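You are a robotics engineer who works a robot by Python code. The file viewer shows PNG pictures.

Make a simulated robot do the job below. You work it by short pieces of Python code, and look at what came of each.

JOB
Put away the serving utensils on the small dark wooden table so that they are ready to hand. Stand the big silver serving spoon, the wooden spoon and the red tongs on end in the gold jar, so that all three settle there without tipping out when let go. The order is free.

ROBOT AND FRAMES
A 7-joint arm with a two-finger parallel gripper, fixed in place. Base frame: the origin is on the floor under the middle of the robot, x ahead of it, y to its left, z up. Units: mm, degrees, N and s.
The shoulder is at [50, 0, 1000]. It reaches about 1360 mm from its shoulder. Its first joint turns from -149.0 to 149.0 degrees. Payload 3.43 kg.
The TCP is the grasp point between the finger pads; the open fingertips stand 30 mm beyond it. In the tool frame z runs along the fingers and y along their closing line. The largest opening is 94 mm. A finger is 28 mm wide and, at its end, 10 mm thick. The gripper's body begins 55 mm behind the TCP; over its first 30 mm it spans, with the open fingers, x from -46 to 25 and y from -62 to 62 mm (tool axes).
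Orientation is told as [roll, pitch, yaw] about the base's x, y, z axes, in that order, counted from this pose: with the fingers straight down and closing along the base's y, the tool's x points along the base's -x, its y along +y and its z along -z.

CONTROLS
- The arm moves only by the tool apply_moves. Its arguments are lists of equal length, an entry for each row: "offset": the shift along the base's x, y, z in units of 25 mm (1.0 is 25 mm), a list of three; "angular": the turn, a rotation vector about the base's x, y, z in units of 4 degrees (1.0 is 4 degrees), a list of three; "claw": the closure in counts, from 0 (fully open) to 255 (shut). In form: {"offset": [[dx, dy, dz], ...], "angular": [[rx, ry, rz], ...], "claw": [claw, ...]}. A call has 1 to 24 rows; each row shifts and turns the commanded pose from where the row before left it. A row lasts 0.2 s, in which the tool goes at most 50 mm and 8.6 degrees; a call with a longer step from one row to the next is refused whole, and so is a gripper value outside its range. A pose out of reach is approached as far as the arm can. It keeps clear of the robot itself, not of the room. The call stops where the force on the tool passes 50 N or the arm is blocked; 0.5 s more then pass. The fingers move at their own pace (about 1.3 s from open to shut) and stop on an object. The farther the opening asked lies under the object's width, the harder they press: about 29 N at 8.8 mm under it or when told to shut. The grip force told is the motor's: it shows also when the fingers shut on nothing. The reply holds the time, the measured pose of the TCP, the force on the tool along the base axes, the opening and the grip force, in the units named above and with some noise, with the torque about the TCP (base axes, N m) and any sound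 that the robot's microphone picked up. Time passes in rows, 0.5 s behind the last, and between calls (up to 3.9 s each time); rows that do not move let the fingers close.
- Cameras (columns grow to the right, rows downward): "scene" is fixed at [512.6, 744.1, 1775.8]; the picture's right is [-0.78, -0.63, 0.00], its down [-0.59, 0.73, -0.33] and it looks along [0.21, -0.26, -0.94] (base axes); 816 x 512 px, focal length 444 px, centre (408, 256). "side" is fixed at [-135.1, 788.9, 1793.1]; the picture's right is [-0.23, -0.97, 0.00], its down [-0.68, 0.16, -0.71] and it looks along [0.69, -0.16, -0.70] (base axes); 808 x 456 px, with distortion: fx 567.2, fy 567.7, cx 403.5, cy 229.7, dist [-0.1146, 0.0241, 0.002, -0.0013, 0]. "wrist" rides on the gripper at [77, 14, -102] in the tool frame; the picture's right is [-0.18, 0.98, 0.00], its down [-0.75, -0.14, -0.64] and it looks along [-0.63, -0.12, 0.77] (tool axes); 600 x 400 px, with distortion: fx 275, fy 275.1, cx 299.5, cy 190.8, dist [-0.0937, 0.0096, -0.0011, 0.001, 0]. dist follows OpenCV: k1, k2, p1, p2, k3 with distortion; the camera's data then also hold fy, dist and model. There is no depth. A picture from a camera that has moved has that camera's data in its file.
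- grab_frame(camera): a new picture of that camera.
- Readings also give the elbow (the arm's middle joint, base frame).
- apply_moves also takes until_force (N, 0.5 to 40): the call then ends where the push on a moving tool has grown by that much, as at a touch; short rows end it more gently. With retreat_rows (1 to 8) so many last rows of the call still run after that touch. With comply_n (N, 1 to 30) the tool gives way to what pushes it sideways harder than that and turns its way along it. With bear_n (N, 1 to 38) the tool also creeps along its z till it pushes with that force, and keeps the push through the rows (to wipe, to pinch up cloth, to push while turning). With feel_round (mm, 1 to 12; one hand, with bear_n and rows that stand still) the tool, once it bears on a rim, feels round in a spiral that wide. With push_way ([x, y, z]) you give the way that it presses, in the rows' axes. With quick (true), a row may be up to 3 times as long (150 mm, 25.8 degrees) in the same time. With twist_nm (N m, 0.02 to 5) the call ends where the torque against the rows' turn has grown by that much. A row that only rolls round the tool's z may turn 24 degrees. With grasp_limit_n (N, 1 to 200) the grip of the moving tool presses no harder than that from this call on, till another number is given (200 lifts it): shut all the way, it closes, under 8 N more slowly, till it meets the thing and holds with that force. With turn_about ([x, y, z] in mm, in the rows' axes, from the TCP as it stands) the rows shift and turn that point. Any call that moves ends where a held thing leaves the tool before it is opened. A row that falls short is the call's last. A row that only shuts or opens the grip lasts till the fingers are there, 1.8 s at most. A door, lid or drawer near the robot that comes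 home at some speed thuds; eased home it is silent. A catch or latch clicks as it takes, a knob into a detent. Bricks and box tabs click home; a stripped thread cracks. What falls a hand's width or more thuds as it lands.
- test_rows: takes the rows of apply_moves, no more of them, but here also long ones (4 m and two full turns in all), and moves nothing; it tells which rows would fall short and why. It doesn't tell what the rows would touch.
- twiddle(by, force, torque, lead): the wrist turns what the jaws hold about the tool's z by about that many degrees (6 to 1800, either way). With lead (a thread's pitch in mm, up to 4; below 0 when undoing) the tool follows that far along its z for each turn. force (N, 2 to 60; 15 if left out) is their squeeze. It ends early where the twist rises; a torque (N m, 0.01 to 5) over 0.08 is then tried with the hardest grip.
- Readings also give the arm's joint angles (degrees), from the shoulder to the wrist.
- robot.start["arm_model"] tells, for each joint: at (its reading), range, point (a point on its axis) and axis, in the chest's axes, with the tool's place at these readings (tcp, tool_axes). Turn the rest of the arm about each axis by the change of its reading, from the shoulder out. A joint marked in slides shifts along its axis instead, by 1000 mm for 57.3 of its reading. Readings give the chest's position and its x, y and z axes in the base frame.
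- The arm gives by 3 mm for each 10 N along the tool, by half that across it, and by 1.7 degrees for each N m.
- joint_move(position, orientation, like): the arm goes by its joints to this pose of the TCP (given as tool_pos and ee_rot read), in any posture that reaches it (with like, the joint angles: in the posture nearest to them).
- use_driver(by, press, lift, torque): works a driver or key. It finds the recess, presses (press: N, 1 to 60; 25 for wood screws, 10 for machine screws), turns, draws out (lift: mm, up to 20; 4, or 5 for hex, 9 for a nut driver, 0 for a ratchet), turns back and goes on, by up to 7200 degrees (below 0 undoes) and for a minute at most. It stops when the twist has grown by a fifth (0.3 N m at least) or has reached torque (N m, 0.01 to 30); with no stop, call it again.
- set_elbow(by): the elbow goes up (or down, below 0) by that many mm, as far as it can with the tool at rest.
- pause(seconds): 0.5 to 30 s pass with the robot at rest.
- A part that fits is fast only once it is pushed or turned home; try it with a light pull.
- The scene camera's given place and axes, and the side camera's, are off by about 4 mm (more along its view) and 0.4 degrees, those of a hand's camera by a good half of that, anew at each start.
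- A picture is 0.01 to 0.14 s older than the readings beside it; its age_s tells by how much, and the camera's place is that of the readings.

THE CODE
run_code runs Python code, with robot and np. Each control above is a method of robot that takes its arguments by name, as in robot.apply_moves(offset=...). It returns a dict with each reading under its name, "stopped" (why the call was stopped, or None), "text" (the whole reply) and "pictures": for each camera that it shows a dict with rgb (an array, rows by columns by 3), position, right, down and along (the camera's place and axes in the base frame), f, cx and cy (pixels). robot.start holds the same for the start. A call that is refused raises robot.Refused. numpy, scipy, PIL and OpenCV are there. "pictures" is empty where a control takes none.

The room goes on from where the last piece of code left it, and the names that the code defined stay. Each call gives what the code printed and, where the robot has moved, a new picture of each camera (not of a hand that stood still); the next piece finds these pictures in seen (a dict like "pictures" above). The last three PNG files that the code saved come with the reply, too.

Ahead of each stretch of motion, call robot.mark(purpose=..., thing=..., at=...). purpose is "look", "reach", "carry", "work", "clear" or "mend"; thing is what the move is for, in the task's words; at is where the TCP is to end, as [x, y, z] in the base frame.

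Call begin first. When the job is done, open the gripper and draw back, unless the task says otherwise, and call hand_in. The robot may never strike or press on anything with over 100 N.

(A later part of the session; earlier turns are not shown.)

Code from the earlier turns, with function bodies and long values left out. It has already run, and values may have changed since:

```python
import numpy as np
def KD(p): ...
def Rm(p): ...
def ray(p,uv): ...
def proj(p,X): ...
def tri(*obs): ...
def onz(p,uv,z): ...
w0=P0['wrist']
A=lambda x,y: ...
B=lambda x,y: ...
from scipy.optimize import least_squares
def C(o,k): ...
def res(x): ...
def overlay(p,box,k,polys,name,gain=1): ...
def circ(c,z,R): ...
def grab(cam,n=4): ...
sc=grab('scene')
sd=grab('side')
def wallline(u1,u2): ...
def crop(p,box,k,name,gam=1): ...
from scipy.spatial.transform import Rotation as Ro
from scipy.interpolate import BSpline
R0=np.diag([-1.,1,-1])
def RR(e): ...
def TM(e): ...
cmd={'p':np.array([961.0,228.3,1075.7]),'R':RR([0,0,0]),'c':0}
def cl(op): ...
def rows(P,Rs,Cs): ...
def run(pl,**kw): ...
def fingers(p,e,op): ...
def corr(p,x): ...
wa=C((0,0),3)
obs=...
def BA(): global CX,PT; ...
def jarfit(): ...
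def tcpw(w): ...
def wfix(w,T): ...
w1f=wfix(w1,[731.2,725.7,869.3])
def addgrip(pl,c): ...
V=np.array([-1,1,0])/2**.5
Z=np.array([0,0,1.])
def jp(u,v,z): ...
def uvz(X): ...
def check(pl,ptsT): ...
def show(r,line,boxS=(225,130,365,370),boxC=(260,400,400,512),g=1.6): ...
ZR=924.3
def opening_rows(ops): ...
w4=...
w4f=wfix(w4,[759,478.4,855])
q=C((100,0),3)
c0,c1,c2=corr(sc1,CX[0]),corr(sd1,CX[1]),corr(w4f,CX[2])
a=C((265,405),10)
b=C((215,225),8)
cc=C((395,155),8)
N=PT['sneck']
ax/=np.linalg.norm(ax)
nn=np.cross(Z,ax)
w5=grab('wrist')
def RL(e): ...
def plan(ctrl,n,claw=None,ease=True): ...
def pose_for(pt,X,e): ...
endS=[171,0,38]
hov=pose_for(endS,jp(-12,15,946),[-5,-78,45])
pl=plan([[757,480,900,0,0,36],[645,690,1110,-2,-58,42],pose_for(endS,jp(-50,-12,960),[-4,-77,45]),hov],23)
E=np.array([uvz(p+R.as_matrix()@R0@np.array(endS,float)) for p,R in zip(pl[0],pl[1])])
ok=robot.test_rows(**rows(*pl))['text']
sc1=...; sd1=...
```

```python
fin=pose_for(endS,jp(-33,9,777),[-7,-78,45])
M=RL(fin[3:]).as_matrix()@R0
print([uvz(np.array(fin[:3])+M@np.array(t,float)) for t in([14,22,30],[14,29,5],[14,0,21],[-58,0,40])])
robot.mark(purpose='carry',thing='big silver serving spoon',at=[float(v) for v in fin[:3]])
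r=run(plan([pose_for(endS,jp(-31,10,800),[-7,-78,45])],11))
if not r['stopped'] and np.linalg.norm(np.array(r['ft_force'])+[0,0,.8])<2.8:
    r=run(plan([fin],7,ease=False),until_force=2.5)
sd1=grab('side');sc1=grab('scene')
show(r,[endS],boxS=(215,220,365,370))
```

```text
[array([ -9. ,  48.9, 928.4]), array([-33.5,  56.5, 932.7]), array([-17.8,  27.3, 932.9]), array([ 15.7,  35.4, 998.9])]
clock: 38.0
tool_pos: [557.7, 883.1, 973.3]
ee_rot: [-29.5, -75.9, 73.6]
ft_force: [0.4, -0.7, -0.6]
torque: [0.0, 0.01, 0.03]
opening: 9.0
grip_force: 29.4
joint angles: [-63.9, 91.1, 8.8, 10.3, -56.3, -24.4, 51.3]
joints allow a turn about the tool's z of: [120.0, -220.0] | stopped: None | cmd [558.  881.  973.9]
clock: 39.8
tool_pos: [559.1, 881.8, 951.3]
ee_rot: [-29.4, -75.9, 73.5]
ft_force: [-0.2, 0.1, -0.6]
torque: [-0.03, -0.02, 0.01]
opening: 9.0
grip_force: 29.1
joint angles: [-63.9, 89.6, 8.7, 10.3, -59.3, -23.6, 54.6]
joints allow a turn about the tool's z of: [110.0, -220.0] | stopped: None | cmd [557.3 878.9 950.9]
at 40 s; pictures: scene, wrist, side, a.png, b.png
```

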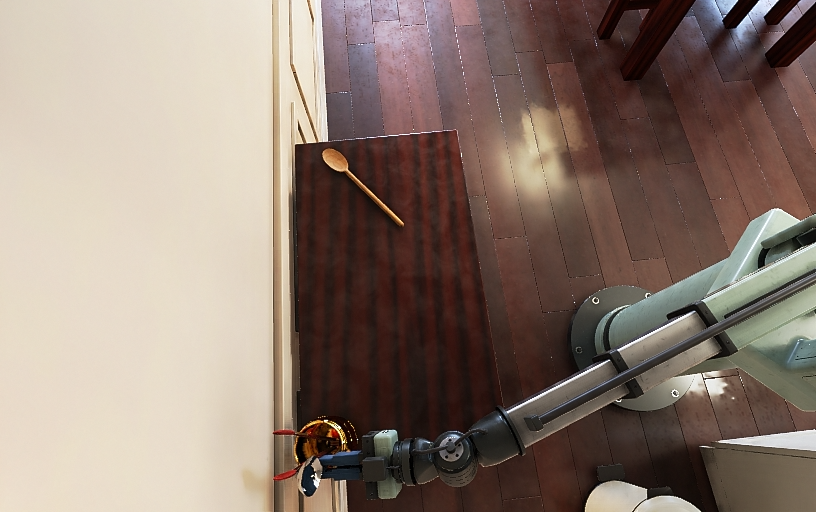

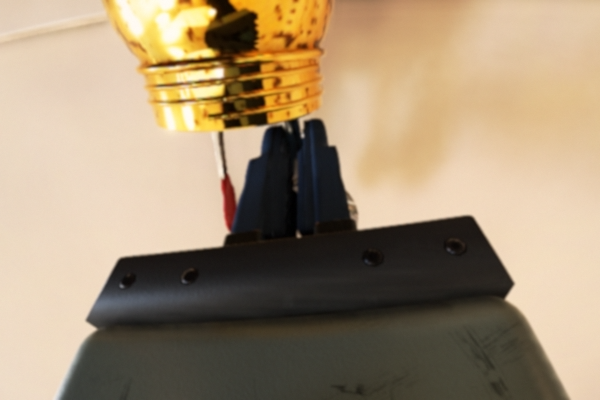

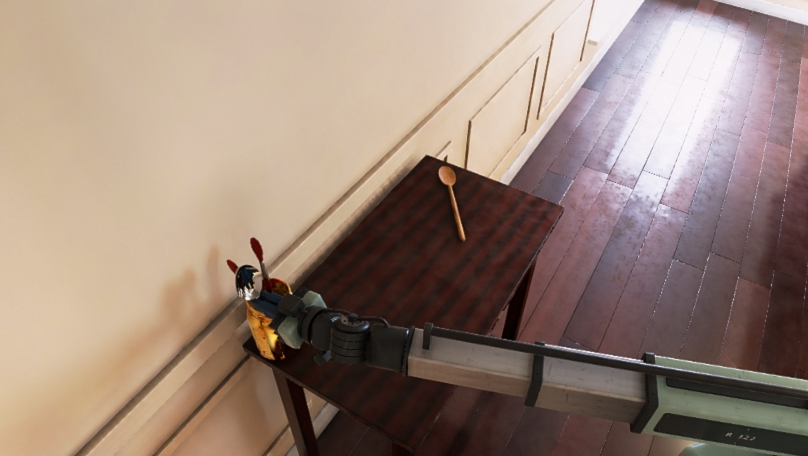

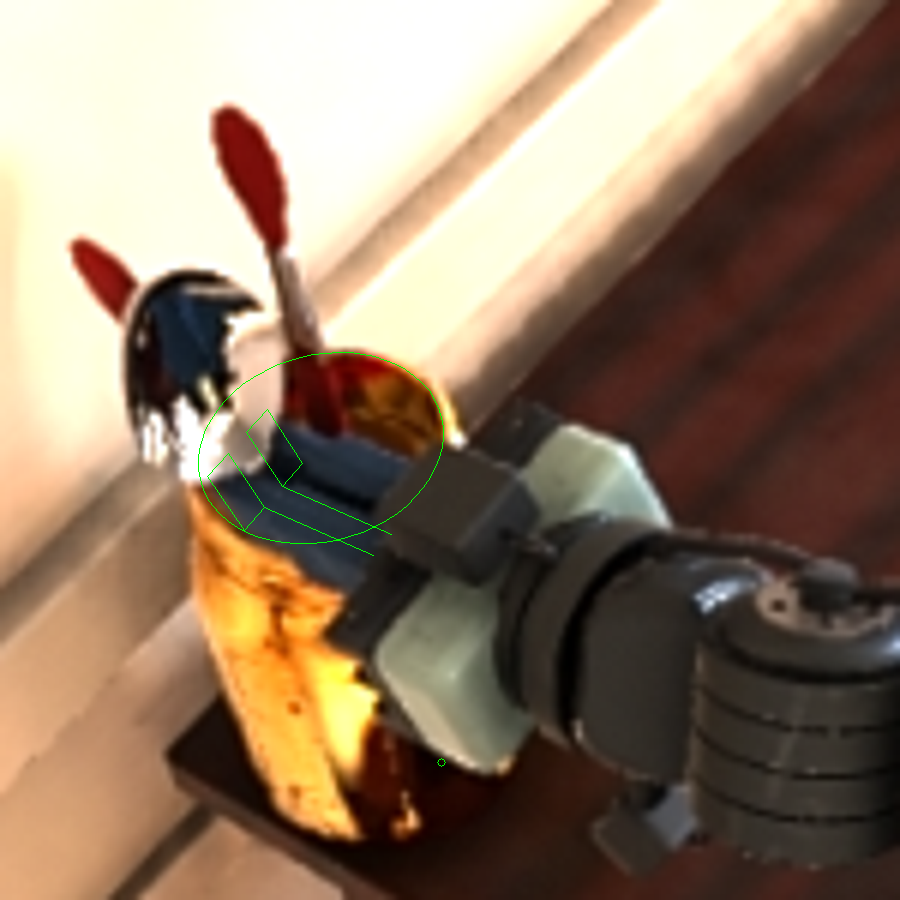

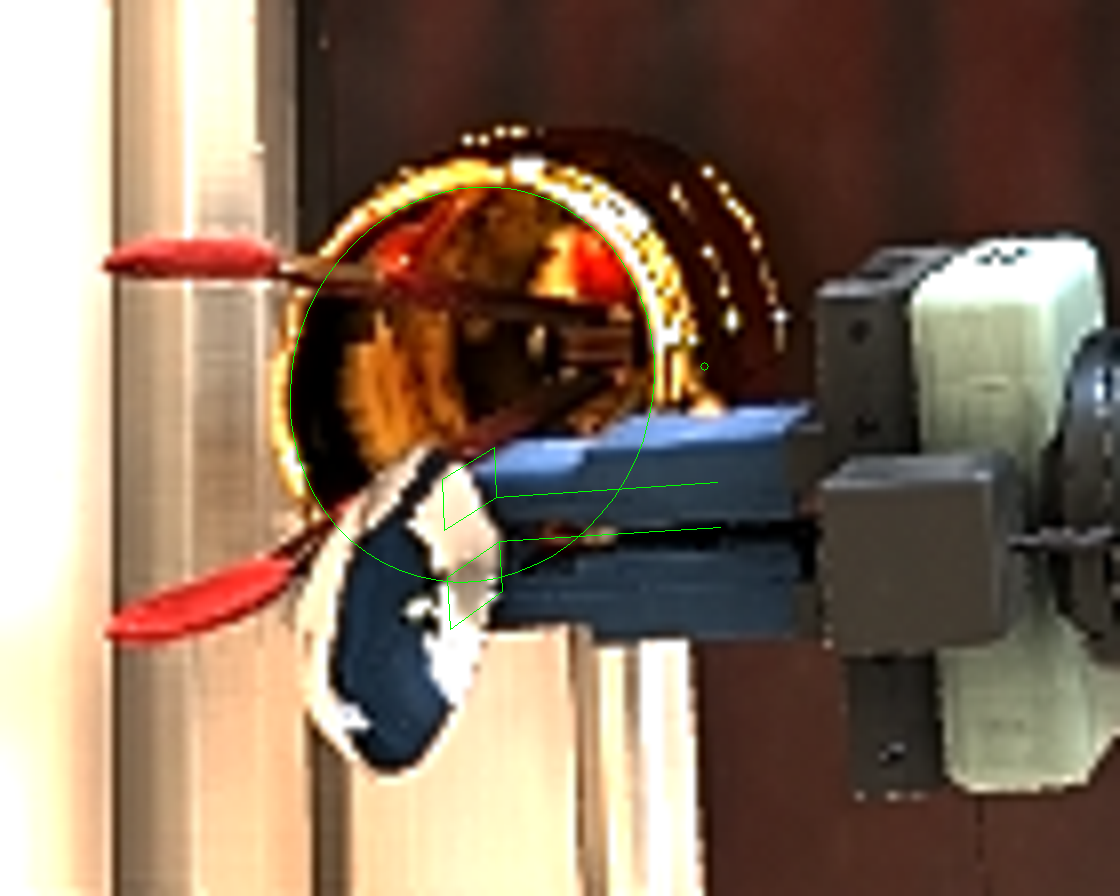

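```python
robot.mark(purpose='clear',thing='big silver serving spoon',at=[float(v) for v in cmd['p']])
r=run(opening_rows([16,24,32,42,52]))
sd1=grab('side');sc1=grab('scene')
show(r,[],boxS=(215,220,365,370))
```

```text
clock: 42.4
tool_pos: [559.1, 881.5, 951.1]
ee_rot: [-30.5, -76.2, 74.5]
ft_force: [0.2, -0.2, 0.3]
mean force: [0.1, 0.1, -0.43]
torque: [-0.01, 0.05, -0.01]
opening: 52.1
grip_force: 0.0
joint angles: [-63.9, 89.4, 8.7, 10.2, -60.3, -23.3, 55.5]
joints allow a turn about the tool's z of: [110.0, -220.0] | stopped: None | cmd [557.3 878.9 950.9]
at 42 s; pictures: scene, wrist, side, a.png, b.png
```

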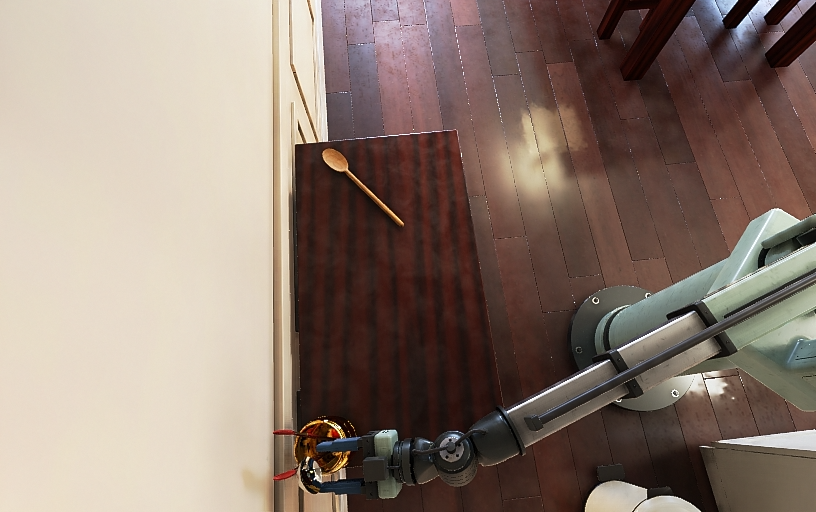

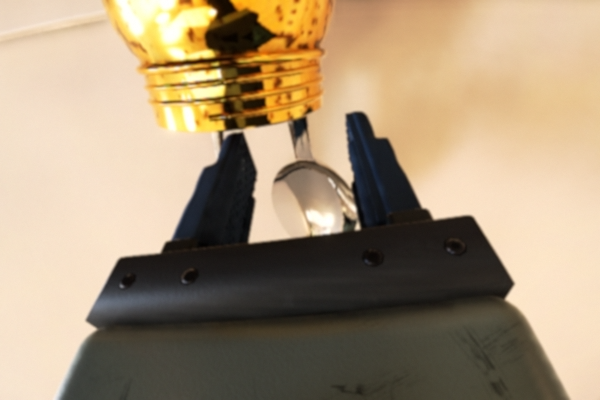

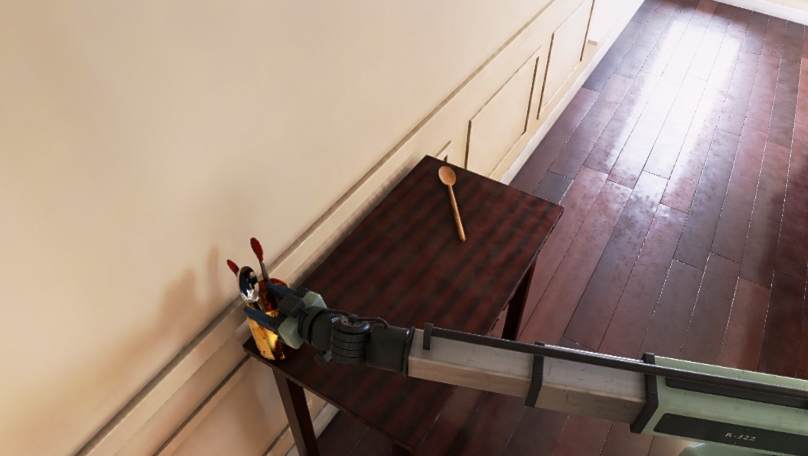

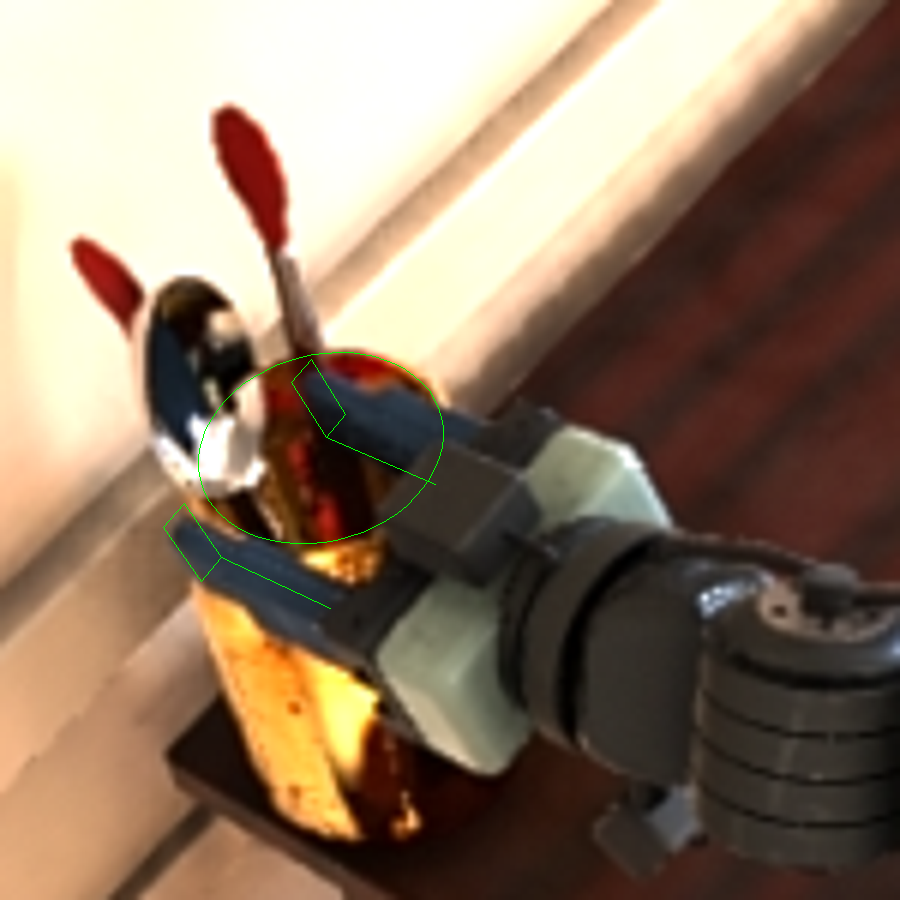

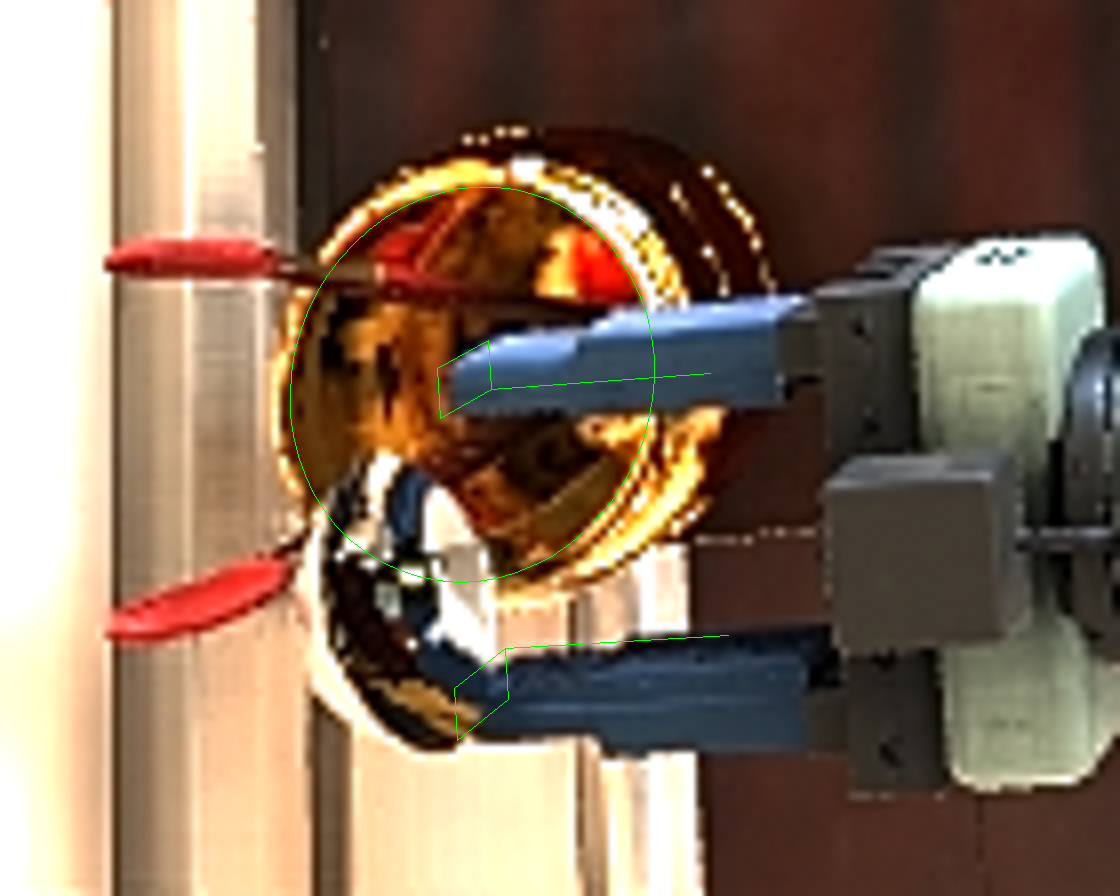

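```python
pl=plan([list(jp(-125,28,975))+[-6,-76,45],[750,540,975,0,-25,15],[985,384,915,0,0,-7.1],[991.4,381.5,845,0,0,-7.1]],24,cl(40))
pl=(pl[0],pl[1],[cl(52)]*7+[cl(40)]*17)
ok=robot.test_rows(**rows(*pl))['text'];print(ok, np.linalg.norm(rows(*pl)['offset'],axis=1).max()*25)
print(np.array([uvz(p+R.as_matrix()@R0@np.array([14,26,30.])) for p,R in zip(pl[0],pl[1])])[:9])
dmin=min((np.hypot(*q[:2])-53 if q[2]<ZR+3 else 999) for p,R in zip(pl[0],pl[1]) for t in([14,36,30],[14,-36,30],[14,0,30],[100,14,-95],[25,0,-55]) for q in [uvz(p+R.as_matrix()@R0@np.array(t,float))]);print(dmin)
```

```text
every row is in reach 42.933083291908936
[[ -14.8   52.6  929.4]
 [ -28.3   50.2  932.8]
 [ -47.    41.6  937.2]
 [ -66.2   24.1  941. ]
 [ -82.5   -2.5  943.6]
 [ -95.2  -37.   944.9]
 [-103.8  -74.2  945. ]
 [-109.2 -111.8  944.5]
 [-112.6 -149.4  943.5]]
105.73679918793917
at 42 s; pictures: scene, wrist, side
```

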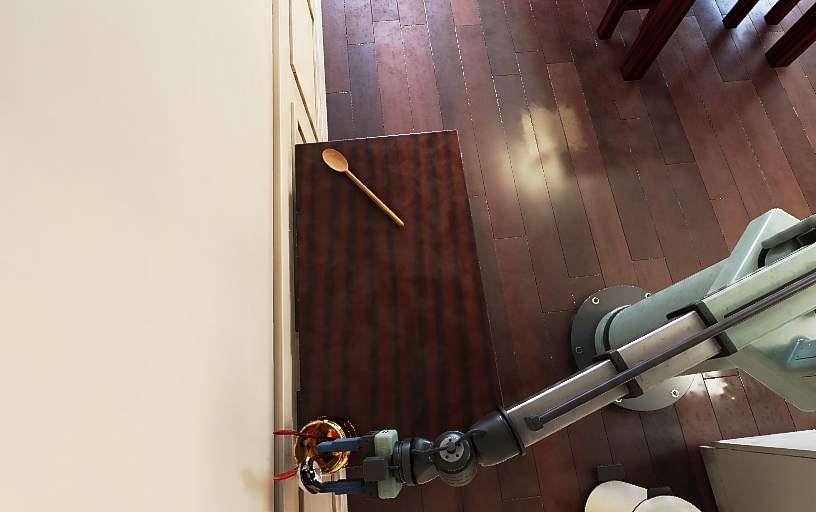

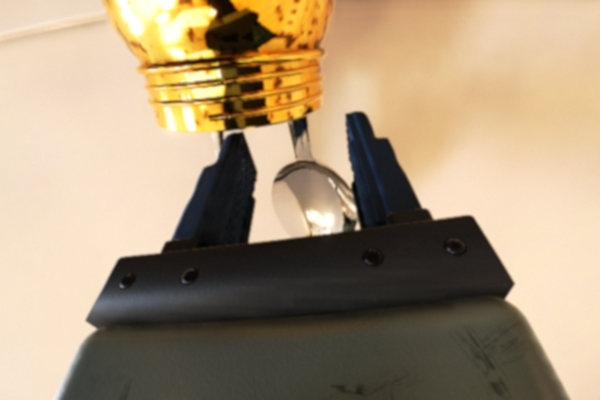

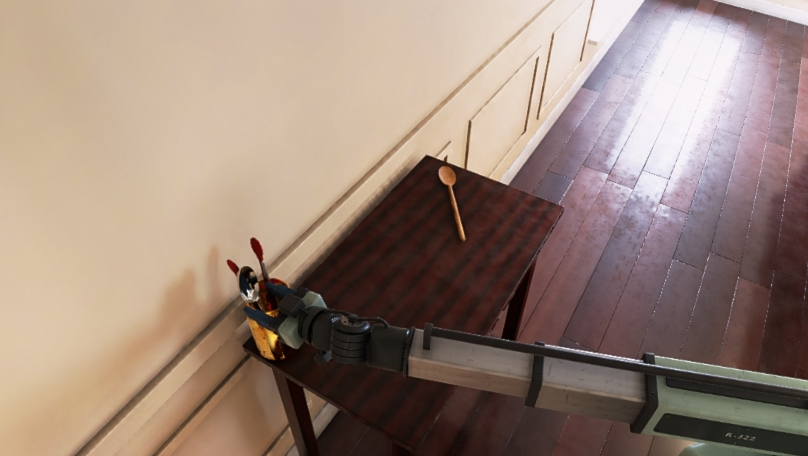

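```python
robot.mark(purpose='reach',thing='wooden spoon',at=[991,382,790])
r=run(pl)
w6=grab('wrist');crop(w6,(100,0,500,270),3,'a.png',.8);print(tcpw(w6)[0],tcpw(w5)[0])
sd1=grab('side');sc1=grab('scene')
crop(sc1,(265,405,370,500),10,'b.png',.6);crop(sd1,(215,225,325,370),8,'c.png',.7)
```

```text
clock: 47.7
tool_pos: [992.0, 382.8, 845.7]
ee_rot: [-0.1, 0.0, -6.8]
ft_force: [-0.3, -0.2, 0.7]
torque: [0.02, 0.02, -0.04]
opening: 40.1
grip_force: 0.1
joint angles: [-22.1, 92.5, 14.2, 15.5, 0.0, -92.4, 29.0]
joints allow a turn about the tool's z of: [140.0, -200.0] | stopped: None | cmd [991.4 381.5 845. ]
[990.5 383.1 842.8] [760.5 480.8 799.1]
at 48 s; pictures: scene, wrist, side, a.png, b.png, c.png
```

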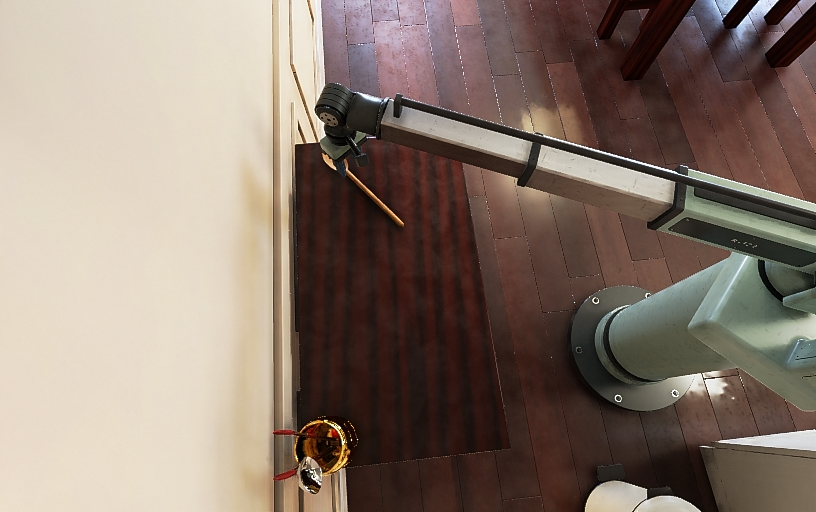

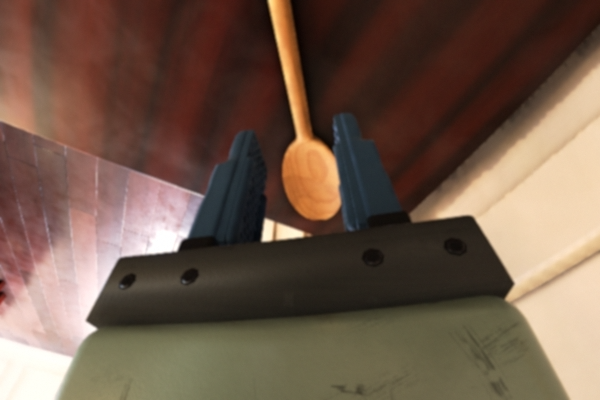

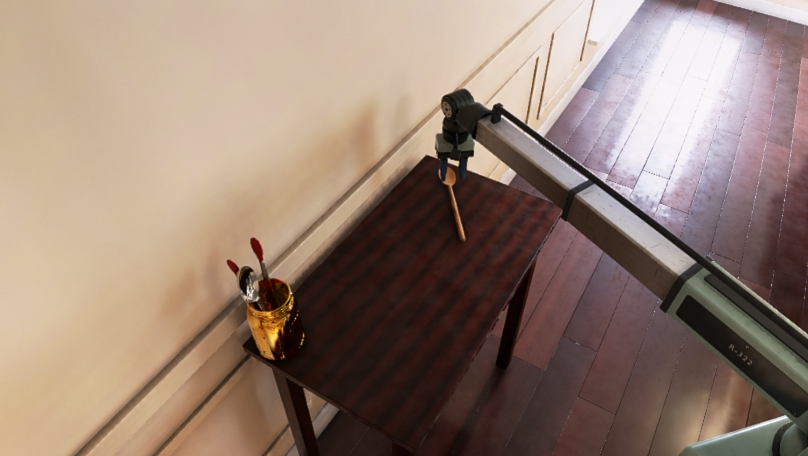

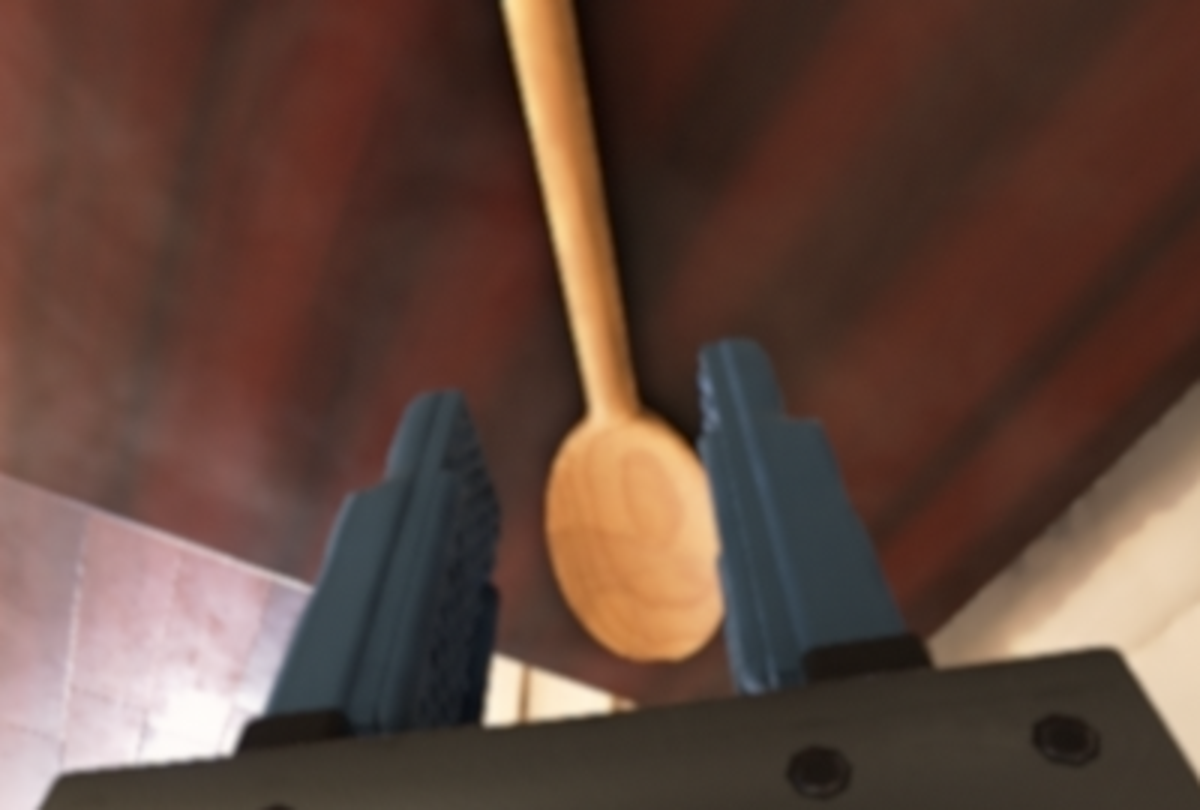

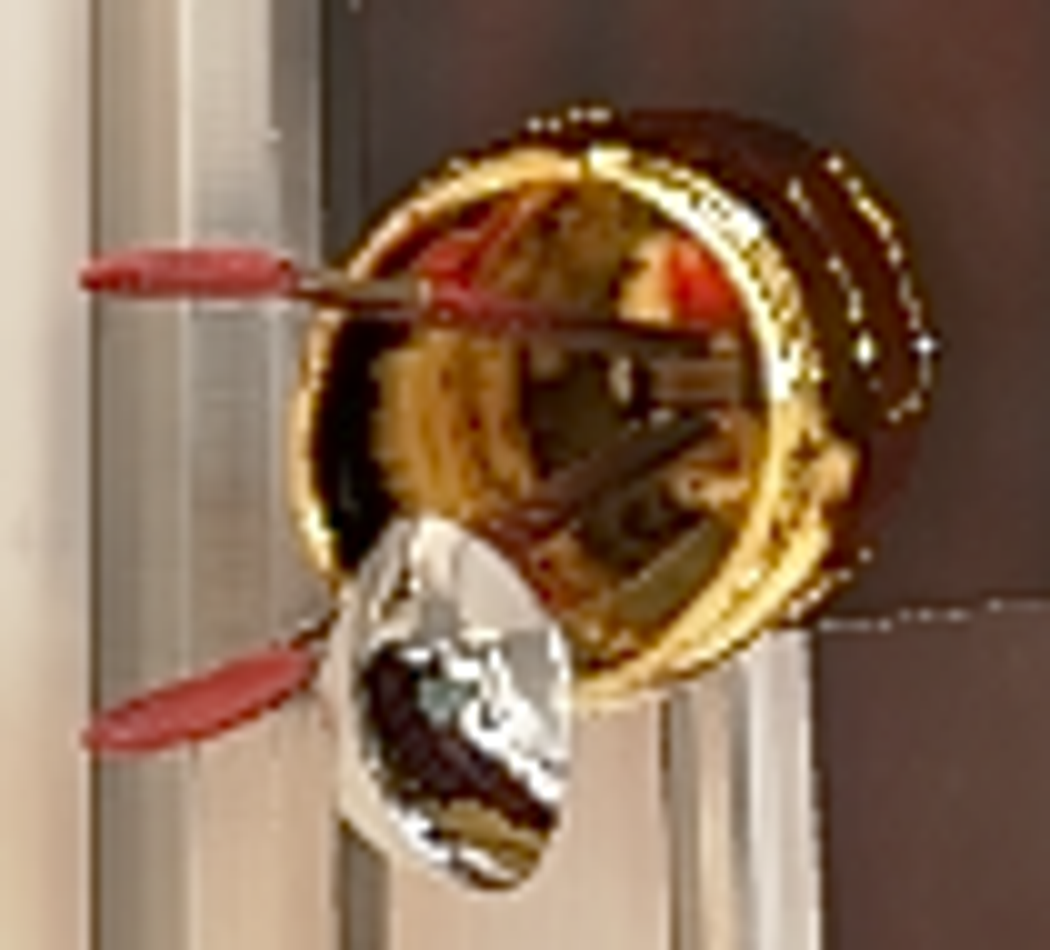

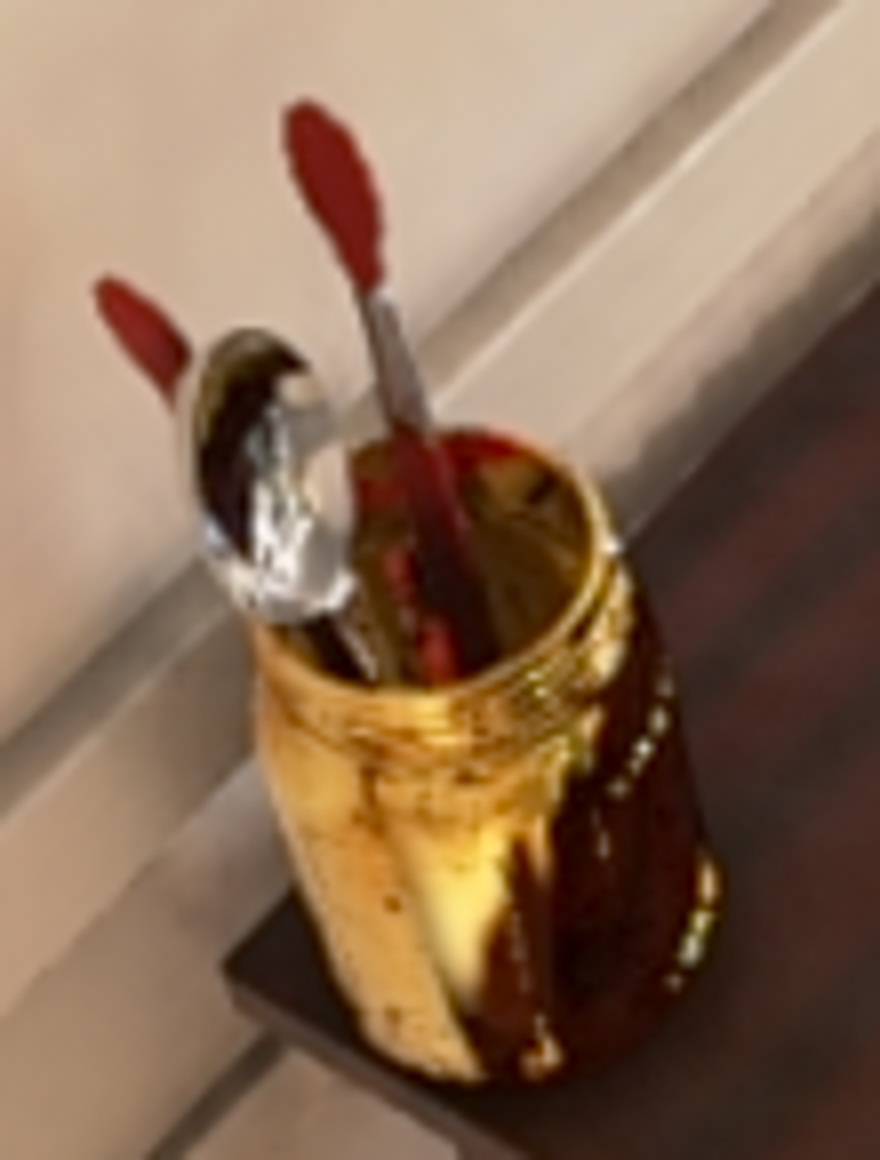

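```python
w6f=wfix(w6,[991.3,382.8,844.6]);w5f=wfix(w5,[759.9,480.4,799])
obs['wneck'].append((2,w6f,q(614,415),1));obs['wend'].append((2,w5f,q(166,447),1.5))
BA()
c4,c5,c6=[corr(w,CX[2]) for w in(w4f,w5f,w6f)]
# handle axis as a line through rays along its middle
L=[(c4,q(258,365)),(c4,q(190,540)),(c4,q(115,750)),(c5,q(160,485)),(c5,q(78,760)),(c6,q(539,0)),(c6,q(608,380)),(corr(w1f,CX[2]),wa(60,650)),(corr(w1f,CX[2]),wa(168,820))]
def f(x):
    a0=np.array([800,x[0],x[1]]);d0=np.array([1010,x[2],x[3]])-a0
    return [(o-a0)@(n:=np.cross(d,d0))/np.linalg.norm(n) for o,d in[ray(*l) for l in L]]
z=least_squares(f,[406,763,380,765]);print(z.x,z.fun)
print('dia',np.linalg.norm(onz(c6,q(567,300),765)-onz(c6,q(622,293),765)),np.linalg.norm(onz(c5,q(125,480),764)-onz(c5,q(196,490),764)))
for zt in(754,758,762):
    print(zt,[round(float(onz(c,uv,zt)@V),1) for c,uv in[(c6,q(0,474)),(c6,q(300,583)),(corr(w0,CX[2]),(205,0)),(corr(w0,CX[2]),(330,89)),(corr(sd,CX[1]),B(1100,165)),(corr(sc,CX[0]),A(420,110))]])
```

```text
[[-0.01, -1.75, 3.66, -0.1, 0.02, -0.05], [0.04, 0.46, 0.16, 0.08, -0.21, 0.03], [1.7, -0.54, 2.57, -0.07, 0.02, -0.02]] 1.656065636994337
c1 [1177.   402.3  756.2] [6.8 3.2 7.7]
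c2 [867.7  96.3 759.1] [4.6 4.8 7. ]
c3 [305.8 658.7 755. ] [1.8 1.6 4.7]
wneck [1013.7  380.5  767.4] [1.7 0.9 2.6]
wend [800.9 406.5 762.2] [3.  1.4 4.3]
sneck [772.  489.  776.1] [1.1 0.9 1.9]
send [620.2 378.  761.6] [2.5 2.3 5.1]
t1a [788.  705.6 778.7] [1.9 0.7 2.5]
t1b [744.5 700.4 778.5] [1.9 0.7 3. ]
t2a [773.8 762.2 779.2] [1.8 0.8 2.5]
t2b [731.9 746.9 780.9] [1.6 0.7 2.8]
hinge [581.9 686.5 788.8] [1.7 1.1 3.4]
ring [569.1 682.1 773.4] [1.7 1.1 3.5]
sbtip [837.6 536.6 778.4] [2.4 1.8 2.9]
[407.7 762.7 381.8 767.6] [ 0.3  0.3  0.1  0.1 -0.8 -0.4  0.5  0.   0. ]
dia 12.396237465865319 14.530890969215502
754 [-550.2, -549.4, -545.2, -549.4, -547.4, -548.4]
758 [-546.3, -545.4, -544.4, -548.5, -542.8, -545.6]
762 [-542.3, -541.5, -543.5, -547.5, -538.2, -542.8]
at 48 s; pictures: none, as the robot has not moved
```

```python
robot.mark(purpose='reach',thing='wooden spoon',at=[993,382.6,789])
r=run(addgrip(plan([[993,382.6,789,0,0,-7.1]],7),255))
w7=grab('wrist');crop(w7,(100,0,500,270),3,'a.png',.8)
sd1=grab('side');crop(sd1,(405,145,505,255),8,'b.png',.7)
```

```text
clock: 50.4
tool_pos: [993.2, 385.2, 789.6]
ee_rot: [-0.1, 0.0, -6.8]
ft_force: [-0.4, -0.3, 5.0]
torque: [0.03, 0.06, 0.0]
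opening: 9.6
grip_force: 29.4
joint angles: [-22.2, 89.4, 14.2, 15.5, 0.0, -89.4, 29.0]
joints allow a turn about the tool's z of: [140.0, -200.0] | stopped: None | cmd [993.  382.6 789. ]
at 50 s; pictures: scene, wrist, side, a.png, b.png
```

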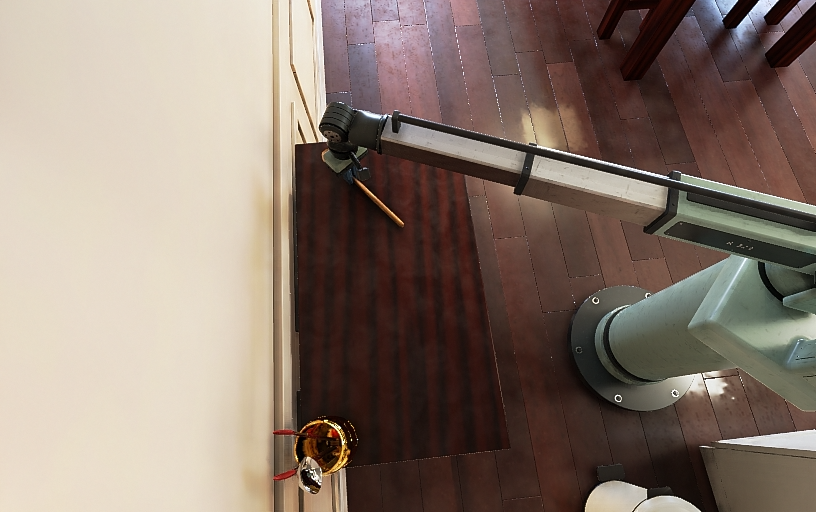

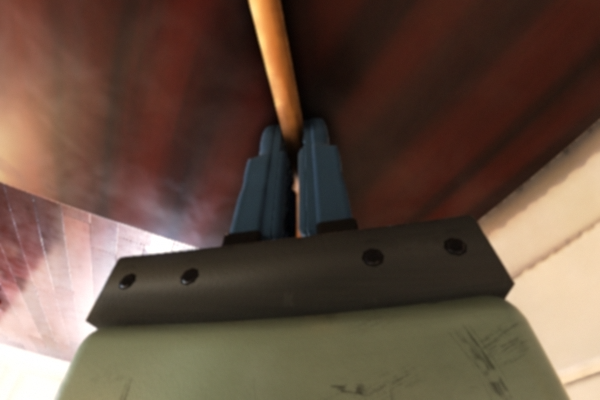

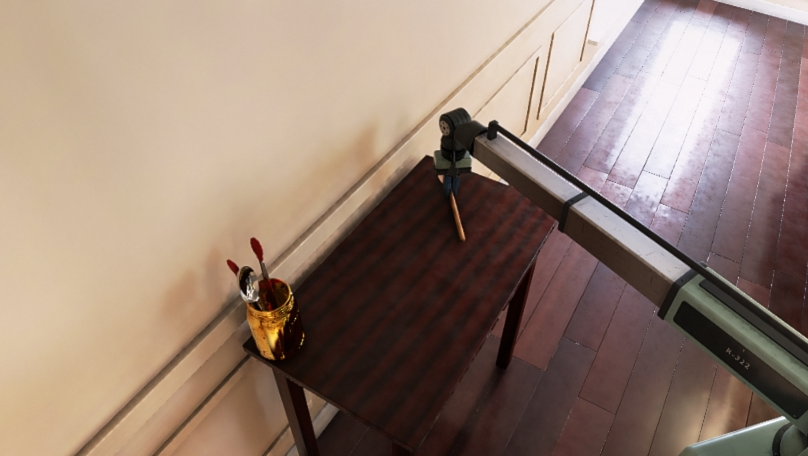

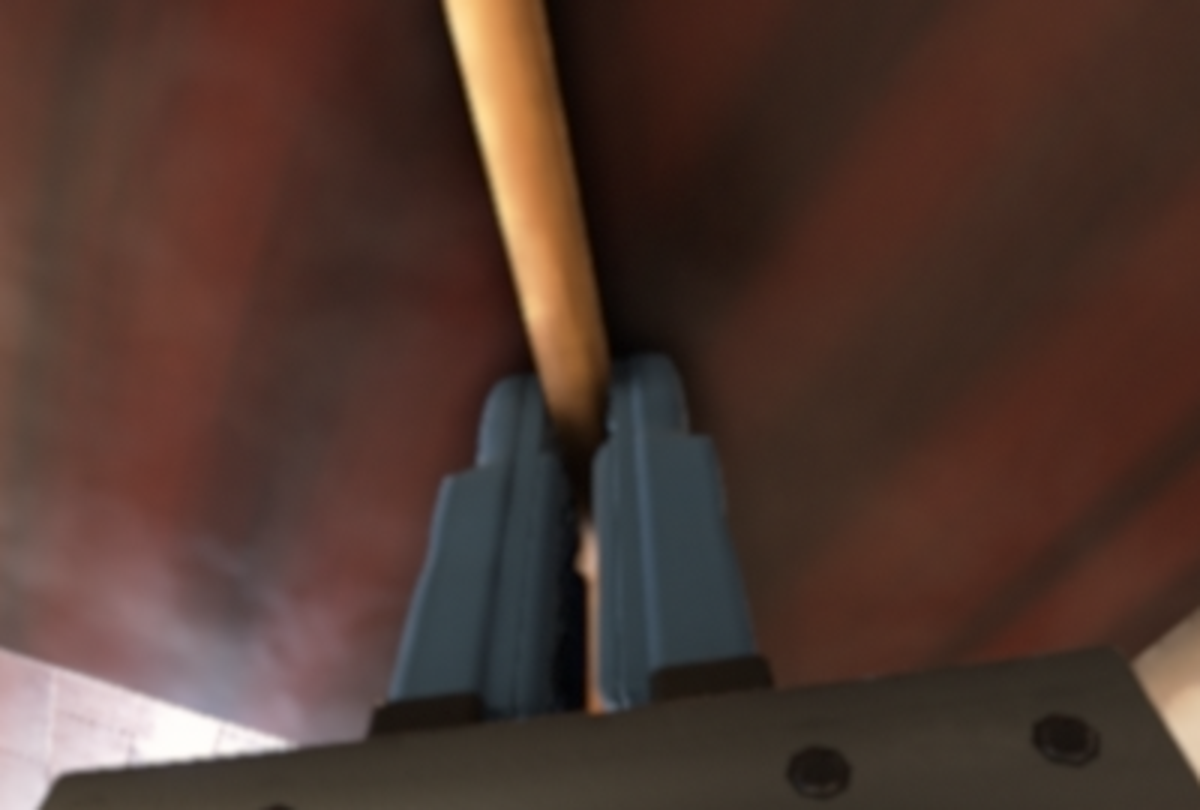

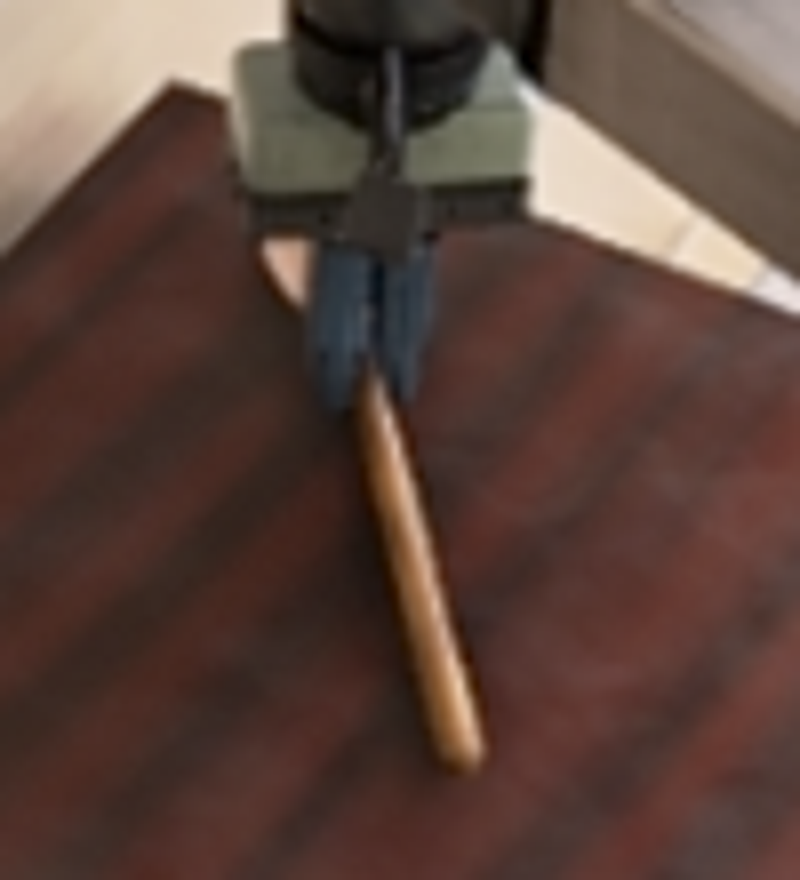

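```python
endW=[194,0,25]
hov=pose_for(endW,jp(-14,-17,946),[5,-80,45])
pl=plan([[988,384,895,0,0,-7],[730,600,1130,2,-58,30],pose_for(endW,jp(-45,-55,960),[4,-79,45]),hov],24)
E=np.array([uvz(p+R.as_matrix()@R0@np.array(endW,float)) for p,R in zip(pl[0],pl[1])]);print(E)
umax=max(uvz(p+R.as_matrix()@R0@np.array(t,float))[0] for p,R in zip(pl[0],pl[1]) for t in([-100,25,32],[-46,62,-55]));print(umax)
ok=robot.test_rows(**rows(*pl))['text'];print(ok)
if 'every row' in ok and all(e[2]>940 or np.hypot(*e[:2])>100 for e in E) and E[:,2].min()>764 and umax<60:
    robot.mark(purpose='carry',thing='wooden spoon',at=[float(v) for v in hov[:3]])
    r=run(pl)
    sd1=grab('side');sc1=grab('scene')
    show(r,[endW,[88,0,24],[-100,0,18]],boxS=(205,130,365,370),boxC=(220,390,380,512))
```

```text
[[-197.7 -476.1  770. ]
 [-198.5 -474.6  783.6]
 [-200.6 -470.3  802.4]
 [-204.4 -462.1  823. ]
 [-209.8 -449.7  842.6]
 [-216.1 -433.6  859.8]
 [-221.3 -416.2  873. ]
 [-224.9 -398.9  883.1]
 [-226.3 -381.7  891.3]
 [-225.5 -364.3  898.4]
 [-221.9 -346.1  905.6]
 [-215.4 -326.5  913.2]
 [-205.8 -305.   921.3]
 [-193.3 -281.2  929.5]
 [-177.6 -254.6  937.5]
 [-158.8 -224.6  945. ]
 [-136.7 -190.9  950.7]
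 [-110.9 -153.1  953.3]
 [ -84.5 -115.   954.3]
 [ -61.7  -82.   954.3]
 [ -42.9  -55.2  953. ]
 [ -28.3  -35.3  950.5]
 [ -18.8  -22.8  947.6]
 [ -14.8  -17.8  946. ]]
43.097690367739126
every row is in reach
clock: 55.6
tool_pos: [625.2, 856.6, 1141.6]
ee_rot: [26.2, -78.7, 19.2]
ft_force: [0.3, -0.1, -1.7]
torque: [0.01, -0.01, -0.06]
opening: 9.6
grip_force: 29.0
joint angles: [-58.5, 101.8, 9.7, 10.7, -30.4, -25.2, 35.2]
joints allow a turn about the tool's z of: [130.0, -200.0] | stopped: None | cmd [ 623.8  854.3 1140.7]
at 56 s; pictures: scene, wrist, side, a.png, b.png
```

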